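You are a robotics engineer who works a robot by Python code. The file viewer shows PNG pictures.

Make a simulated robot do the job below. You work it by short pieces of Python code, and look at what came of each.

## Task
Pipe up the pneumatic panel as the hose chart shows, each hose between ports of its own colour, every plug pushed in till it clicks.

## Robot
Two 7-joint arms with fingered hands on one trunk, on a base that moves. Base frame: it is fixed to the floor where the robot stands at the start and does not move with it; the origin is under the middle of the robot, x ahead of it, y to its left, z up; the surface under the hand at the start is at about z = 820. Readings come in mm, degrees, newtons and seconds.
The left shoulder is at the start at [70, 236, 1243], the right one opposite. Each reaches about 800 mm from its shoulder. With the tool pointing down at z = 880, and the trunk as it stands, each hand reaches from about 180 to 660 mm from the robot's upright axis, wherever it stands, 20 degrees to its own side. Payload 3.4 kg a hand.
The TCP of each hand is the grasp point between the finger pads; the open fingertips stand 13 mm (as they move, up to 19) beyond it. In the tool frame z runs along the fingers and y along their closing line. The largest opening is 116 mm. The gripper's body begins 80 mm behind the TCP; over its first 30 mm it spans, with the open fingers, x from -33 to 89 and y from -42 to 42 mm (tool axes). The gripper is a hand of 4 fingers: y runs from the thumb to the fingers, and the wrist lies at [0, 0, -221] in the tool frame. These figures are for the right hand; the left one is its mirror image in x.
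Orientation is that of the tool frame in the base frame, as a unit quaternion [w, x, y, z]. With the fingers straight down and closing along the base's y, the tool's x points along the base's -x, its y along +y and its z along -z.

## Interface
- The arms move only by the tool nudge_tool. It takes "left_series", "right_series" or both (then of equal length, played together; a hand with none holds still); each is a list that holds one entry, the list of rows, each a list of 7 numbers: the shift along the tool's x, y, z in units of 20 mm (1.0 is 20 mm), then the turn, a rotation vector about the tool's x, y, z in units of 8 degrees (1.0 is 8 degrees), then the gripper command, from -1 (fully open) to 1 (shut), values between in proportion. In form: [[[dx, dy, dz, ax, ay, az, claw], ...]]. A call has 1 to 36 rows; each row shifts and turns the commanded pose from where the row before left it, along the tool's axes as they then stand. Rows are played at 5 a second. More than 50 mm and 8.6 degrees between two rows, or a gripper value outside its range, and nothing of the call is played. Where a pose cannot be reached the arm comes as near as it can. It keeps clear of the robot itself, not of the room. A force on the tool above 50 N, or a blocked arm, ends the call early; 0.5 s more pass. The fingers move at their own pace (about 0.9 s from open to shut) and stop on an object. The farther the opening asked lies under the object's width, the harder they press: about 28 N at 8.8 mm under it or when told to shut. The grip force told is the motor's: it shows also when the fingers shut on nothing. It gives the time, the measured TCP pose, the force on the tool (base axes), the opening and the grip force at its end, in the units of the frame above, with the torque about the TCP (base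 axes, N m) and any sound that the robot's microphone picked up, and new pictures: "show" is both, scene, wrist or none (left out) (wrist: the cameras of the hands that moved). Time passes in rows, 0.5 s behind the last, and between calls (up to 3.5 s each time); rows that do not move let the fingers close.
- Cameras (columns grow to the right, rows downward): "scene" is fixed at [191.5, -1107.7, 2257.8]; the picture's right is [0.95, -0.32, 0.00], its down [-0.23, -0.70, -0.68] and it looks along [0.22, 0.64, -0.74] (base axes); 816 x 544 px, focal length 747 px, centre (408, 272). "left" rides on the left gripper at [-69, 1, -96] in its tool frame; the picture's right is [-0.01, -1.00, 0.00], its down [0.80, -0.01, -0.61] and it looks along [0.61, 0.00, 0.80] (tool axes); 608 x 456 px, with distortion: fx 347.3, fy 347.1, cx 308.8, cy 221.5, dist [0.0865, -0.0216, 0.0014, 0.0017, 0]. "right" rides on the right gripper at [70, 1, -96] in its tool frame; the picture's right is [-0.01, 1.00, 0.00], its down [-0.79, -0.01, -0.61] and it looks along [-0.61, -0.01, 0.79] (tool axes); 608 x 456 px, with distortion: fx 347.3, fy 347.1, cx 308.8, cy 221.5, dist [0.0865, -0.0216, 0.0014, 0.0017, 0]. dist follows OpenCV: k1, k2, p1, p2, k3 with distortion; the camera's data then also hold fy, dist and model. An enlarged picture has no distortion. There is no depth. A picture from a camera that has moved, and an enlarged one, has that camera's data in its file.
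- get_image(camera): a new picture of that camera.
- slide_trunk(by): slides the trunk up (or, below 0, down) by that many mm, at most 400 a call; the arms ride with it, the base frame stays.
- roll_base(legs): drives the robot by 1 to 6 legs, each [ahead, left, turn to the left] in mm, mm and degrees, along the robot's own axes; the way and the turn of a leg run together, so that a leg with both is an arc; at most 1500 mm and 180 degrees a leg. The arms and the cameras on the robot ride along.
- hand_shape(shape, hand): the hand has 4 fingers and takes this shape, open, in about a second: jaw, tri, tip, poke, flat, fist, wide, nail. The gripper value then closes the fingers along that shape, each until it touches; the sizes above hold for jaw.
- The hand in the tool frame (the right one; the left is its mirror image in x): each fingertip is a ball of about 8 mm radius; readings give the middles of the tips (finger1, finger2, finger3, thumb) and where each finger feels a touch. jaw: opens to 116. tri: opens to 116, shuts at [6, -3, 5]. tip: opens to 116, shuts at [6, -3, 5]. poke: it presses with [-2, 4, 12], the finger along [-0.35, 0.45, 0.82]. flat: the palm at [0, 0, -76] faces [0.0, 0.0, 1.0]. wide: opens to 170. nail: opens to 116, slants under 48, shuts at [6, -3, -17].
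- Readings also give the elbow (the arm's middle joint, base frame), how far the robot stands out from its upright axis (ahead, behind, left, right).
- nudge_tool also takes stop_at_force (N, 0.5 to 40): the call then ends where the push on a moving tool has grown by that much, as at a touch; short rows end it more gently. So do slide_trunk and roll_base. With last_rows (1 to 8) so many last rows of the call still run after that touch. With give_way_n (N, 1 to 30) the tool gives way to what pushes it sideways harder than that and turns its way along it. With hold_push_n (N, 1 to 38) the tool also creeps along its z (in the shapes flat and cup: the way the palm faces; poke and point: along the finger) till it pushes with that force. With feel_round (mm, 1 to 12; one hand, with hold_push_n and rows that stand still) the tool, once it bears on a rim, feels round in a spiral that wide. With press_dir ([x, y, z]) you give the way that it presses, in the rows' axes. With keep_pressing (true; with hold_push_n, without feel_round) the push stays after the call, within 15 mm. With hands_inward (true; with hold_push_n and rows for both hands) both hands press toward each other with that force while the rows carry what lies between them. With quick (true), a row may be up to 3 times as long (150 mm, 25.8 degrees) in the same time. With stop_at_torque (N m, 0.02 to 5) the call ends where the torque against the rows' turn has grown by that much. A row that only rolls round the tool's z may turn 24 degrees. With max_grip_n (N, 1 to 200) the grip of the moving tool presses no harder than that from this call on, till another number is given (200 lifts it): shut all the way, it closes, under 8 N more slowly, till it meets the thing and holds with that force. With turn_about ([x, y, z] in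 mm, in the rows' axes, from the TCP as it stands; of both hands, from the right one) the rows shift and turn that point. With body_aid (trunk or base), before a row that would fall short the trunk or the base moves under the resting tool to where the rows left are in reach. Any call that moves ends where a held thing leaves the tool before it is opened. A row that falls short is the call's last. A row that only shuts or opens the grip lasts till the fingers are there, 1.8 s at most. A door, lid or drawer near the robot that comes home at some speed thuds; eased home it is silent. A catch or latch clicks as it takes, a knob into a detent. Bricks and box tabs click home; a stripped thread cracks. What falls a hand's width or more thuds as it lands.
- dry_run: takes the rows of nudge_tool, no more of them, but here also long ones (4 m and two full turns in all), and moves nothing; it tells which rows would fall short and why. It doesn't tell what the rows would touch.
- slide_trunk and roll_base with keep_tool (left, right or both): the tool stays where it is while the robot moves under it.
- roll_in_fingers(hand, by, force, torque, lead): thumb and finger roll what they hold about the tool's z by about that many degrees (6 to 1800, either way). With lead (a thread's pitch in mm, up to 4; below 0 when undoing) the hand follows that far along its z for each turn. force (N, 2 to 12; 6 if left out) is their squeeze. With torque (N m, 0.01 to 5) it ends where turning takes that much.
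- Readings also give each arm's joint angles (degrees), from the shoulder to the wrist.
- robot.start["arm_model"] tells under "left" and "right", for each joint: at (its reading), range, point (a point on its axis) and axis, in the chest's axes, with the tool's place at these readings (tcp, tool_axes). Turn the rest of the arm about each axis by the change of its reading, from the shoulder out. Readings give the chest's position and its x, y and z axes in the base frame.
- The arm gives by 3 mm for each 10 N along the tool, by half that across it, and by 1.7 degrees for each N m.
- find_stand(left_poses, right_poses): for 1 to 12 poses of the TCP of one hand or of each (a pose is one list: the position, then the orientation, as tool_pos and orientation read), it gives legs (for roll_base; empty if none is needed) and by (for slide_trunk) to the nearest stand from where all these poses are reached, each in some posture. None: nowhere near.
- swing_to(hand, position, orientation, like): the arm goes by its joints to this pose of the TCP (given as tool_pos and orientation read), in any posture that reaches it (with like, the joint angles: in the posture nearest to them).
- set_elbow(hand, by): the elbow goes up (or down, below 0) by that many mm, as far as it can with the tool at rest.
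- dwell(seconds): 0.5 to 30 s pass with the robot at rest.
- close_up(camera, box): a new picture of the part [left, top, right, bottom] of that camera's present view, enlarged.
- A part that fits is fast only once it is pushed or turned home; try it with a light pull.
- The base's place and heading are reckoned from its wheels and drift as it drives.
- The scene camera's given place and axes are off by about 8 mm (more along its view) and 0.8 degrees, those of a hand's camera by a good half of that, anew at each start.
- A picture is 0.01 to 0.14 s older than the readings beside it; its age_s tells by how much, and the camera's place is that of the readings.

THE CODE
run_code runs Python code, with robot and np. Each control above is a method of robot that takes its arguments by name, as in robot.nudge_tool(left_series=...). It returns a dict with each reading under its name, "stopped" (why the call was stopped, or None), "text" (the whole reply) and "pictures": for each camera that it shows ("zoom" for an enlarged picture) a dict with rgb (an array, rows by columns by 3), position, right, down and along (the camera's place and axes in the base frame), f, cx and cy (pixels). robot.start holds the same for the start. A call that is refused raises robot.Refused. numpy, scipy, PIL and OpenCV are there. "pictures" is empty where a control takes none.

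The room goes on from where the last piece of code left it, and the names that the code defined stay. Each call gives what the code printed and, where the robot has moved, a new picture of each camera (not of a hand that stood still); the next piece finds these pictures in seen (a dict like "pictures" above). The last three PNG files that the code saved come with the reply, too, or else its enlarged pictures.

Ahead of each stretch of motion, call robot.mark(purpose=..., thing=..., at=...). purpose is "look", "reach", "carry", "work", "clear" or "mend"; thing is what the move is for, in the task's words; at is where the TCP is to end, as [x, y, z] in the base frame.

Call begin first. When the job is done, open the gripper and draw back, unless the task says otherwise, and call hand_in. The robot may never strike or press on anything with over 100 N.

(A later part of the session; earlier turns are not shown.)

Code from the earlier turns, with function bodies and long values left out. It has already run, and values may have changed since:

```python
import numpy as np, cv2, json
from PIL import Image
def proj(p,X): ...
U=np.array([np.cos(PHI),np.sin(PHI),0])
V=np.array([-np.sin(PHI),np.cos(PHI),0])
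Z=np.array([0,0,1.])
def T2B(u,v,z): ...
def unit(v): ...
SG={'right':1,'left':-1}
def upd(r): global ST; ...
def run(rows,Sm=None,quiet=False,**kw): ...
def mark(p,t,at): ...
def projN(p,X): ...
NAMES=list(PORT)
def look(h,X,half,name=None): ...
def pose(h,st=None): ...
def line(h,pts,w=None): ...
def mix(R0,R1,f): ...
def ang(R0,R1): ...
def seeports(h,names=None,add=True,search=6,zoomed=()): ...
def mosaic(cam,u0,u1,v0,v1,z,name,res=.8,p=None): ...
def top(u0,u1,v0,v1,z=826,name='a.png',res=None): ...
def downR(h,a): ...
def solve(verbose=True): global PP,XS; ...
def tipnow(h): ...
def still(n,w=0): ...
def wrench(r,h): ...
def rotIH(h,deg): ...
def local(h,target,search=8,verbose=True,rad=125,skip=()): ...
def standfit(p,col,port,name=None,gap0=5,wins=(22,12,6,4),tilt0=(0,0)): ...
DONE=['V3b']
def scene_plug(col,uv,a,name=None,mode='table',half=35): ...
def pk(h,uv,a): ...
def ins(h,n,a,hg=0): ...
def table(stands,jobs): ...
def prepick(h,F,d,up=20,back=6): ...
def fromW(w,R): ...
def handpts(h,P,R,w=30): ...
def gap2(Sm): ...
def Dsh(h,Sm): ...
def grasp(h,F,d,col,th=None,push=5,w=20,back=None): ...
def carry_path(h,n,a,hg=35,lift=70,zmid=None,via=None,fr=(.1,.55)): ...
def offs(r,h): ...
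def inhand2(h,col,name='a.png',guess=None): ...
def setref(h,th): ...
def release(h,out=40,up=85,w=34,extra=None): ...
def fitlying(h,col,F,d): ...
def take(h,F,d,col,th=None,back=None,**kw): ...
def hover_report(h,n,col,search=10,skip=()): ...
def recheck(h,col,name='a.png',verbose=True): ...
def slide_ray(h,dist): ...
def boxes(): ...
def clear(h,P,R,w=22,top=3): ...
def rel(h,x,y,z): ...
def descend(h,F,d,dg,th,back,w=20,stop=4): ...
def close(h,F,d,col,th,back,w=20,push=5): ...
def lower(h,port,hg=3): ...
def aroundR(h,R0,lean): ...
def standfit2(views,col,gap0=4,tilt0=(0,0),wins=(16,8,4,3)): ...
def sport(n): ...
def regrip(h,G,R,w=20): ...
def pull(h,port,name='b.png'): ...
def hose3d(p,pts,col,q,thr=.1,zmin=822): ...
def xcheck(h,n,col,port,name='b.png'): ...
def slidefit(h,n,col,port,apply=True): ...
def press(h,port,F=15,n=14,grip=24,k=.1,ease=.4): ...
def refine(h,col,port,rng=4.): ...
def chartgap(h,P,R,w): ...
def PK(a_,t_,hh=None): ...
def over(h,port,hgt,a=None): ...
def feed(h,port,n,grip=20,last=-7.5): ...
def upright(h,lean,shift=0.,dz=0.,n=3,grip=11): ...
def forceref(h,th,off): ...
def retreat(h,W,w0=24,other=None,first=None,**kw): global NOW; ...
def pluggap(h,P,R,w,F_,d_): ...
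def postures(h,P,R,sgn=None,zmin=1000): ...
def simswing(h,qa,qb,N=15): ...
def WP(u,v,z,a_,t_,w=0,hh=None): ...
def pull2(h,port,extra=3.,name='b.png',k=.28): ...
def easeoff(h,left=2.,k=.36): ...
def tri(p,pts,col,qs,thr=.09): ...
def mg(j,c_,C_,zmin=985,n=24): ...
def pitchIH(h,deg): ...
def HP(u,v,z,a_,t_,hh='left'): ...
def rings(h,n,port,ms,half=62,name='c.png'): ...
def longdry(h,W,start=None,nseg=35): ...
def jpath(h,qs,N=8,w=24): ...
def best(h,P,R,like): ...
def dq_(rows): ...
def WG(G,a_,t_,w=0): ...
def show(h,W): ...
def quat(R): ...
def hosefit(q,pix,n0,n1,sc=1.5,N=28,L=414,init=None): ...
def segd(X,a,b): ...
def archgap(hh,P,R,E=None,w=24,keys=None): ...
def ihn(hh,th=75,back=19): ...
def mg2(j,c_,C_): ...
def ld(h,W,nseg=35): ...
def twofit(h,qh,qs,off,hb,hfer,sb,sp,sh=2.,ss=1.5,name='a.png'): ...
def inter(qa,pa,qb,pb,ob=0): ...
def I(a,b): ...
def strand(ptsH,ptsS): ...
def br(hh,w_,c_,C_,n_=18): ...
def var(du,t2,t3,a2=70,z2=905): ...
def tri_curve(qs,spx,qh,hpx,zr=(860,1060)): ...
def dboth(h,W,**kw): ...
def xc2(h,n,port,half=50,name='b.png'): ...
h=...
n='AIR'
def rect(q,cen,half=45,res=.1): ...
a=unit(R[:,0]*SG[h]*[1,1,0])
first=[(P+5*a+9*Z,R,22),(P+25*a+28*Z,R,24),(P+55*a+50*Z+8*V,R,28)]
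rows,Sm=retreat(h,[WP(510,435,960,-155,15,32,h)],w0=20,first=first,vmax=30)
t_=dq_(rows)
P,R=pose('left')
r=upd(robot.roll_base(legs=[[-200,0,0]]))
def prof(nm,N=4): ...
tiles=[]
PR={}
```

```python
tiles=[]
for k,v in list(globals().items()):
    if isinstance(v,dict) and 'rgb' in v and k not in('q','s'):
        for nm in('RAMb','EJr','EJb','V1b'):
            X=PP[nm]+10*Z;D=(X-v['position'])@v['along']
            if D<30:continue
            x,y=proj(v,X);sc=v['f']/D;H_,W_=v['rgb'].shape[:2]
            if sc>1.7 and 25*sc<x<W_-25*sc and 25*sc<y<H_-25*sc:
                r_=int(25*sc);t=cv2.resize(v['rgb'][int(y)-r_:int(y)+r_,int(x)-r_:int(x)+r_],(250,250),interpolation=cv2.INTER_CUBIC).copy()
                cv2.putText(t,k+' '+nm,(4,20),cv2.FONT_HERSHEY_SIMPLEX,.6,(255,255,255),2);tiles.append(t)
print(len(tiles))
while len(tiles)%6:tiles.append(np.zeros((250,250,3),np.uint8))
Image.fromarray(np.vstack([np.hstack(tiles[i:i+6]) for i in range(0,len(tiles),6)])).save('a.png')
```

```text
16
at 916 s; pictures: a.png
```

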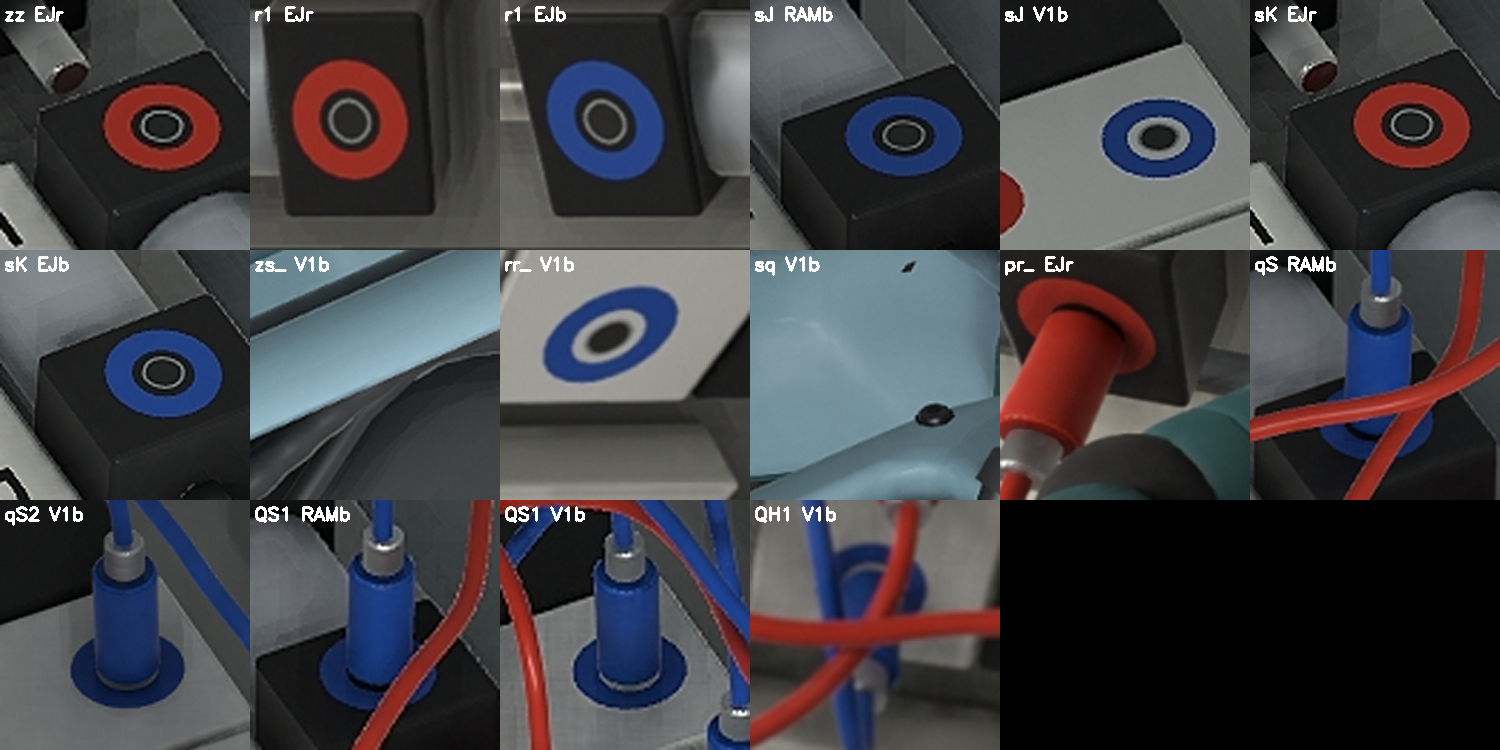

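```python
mark('clear','finished panel',pose('left')[0])
r=run({'left':[[0,0,0,0,0,0,-1.]]*2,'right':[[0,0,0,0,0,0,-1.]]*2});print(r.get('heard'))
A=robot.start['pictures']['scene']['rgb'];B=robot.get_image(camera='scene')['pictures']['scene']['rgb']
D=np.abs(cv2.GaussianBlur(A,None,1).astype(int)-cv2.GaussianBlur(B,None,1).astype(int)).max(2)
Image.fromarray(np.vstack([np.hstack([A,B]),np.hstack([np.repeat(np.clip(D*4,0,255).astype(np.uint8)[...,None],3,2),look('scene',T2B(860,-120,970),190)['rgb']])])).save('a.png')
q=look('scene',T2B(680,150,930),150,'b.png')
```

```text
t 917.0 stopped: None
  left T [292.1 434.8 972.9] F [-0.1, -0.1, 0.0] M [0.03, 0.02, -0.02] w 116.0 g 0.1 q [40.5, 65.2, -88.1, 136.9, 59.0, -73.8, 9.8]
  right T [ 355.2 -309.2 1063.6] F [-0.2, 0.0, -0.1] M [0.01, -0.01, 0.01] w 115.4 g 0.1 q [74.1, 118.5, -99.5, 103.6, 102.3, -53.2, 52.0]
  * left_mean force : [0.15, -0.14, 0.07]
  * right_mean force : [0.09, -0.19, -0.08]
  * left joints allow a turn about the tool's z of : [190.0, -170.0]
  * right joints allow a turn about the tool's z of : [120.0, -220.0]
None
at 917 s; pictures: scene, right, left, a.png, b.png
```

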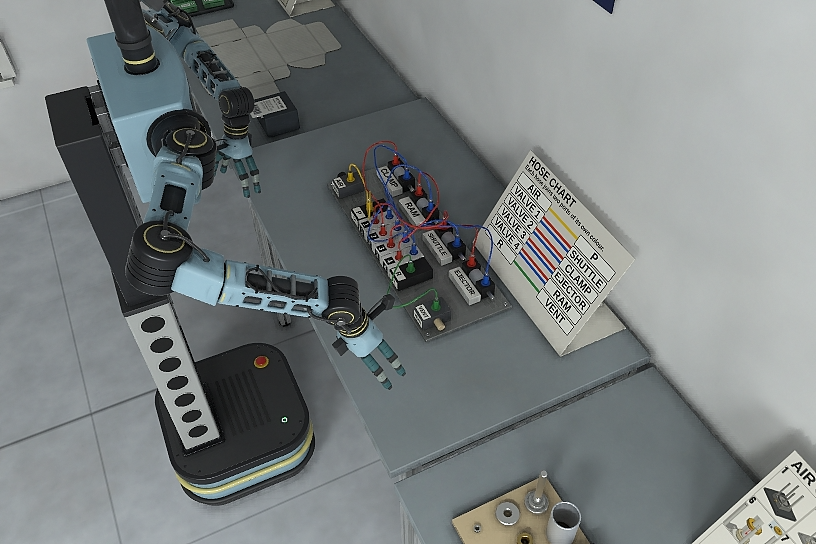

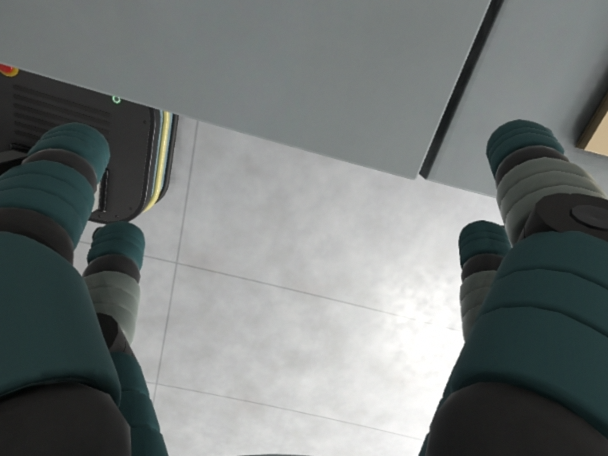

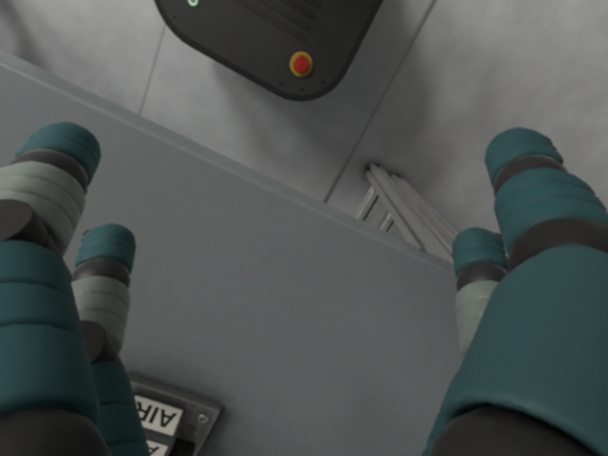

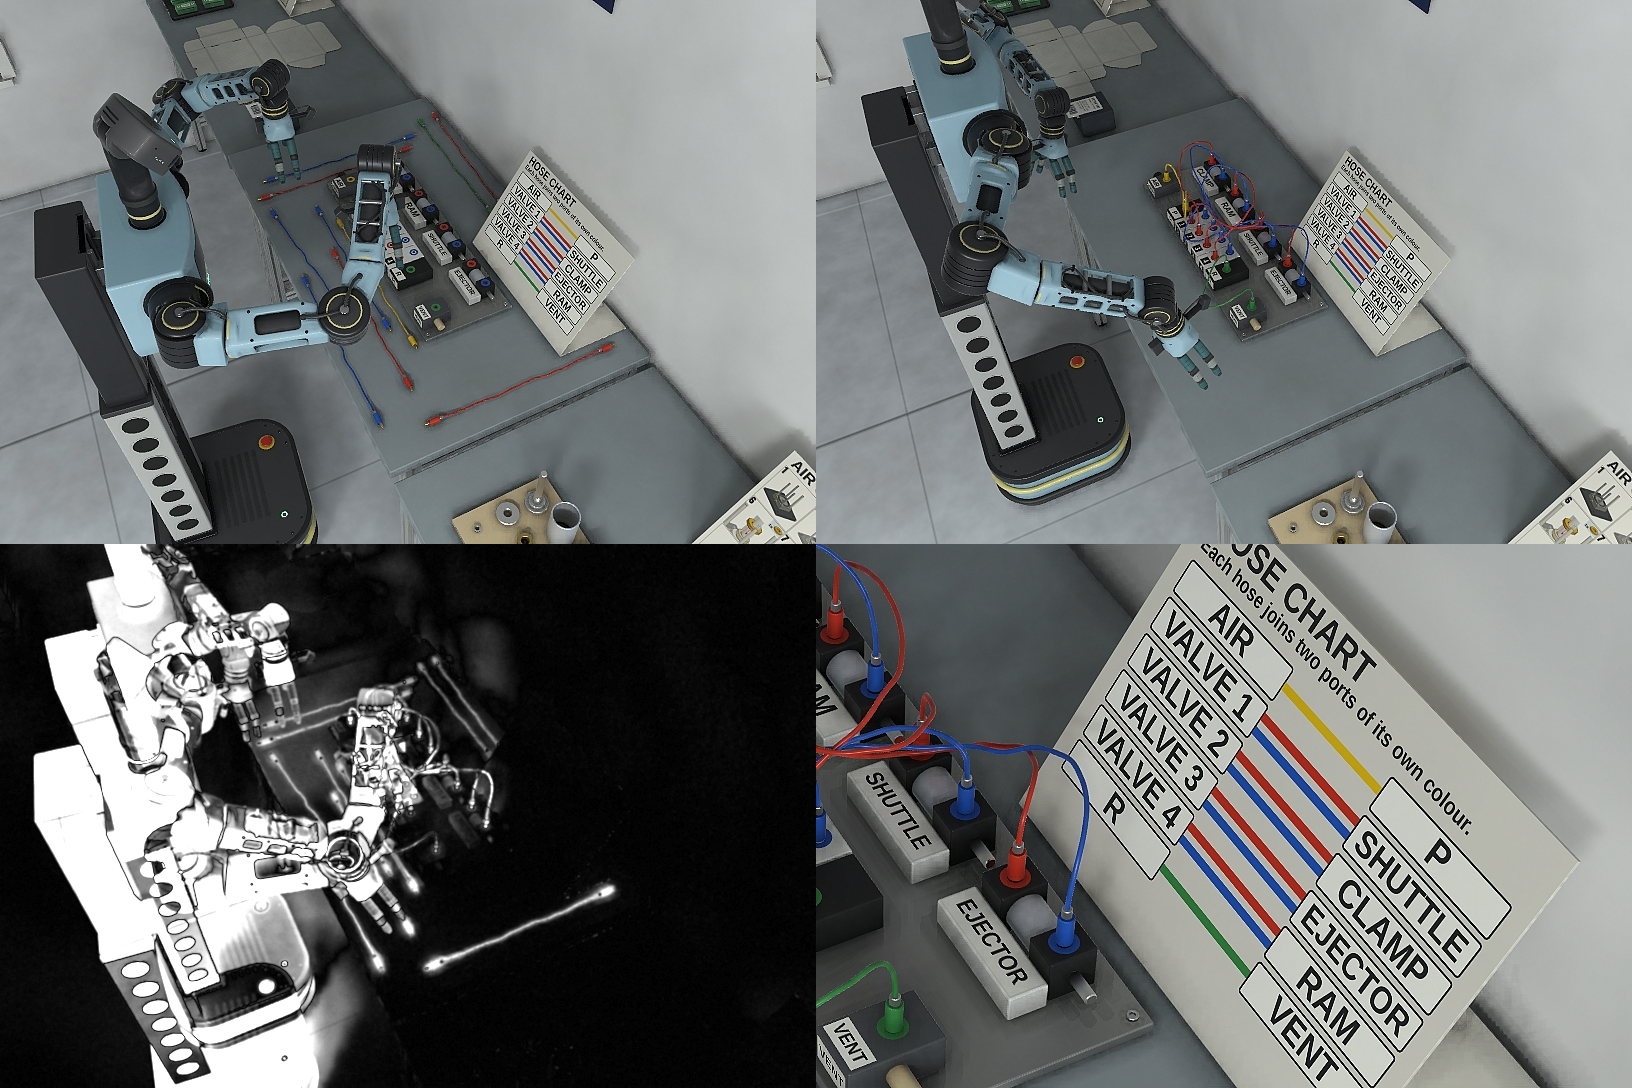

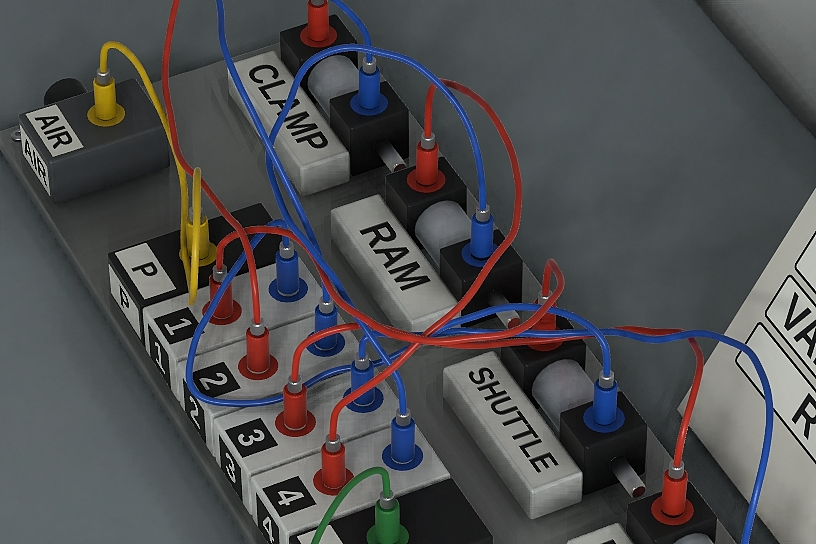

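Request:
hand_in()

```text
Handed in.
```

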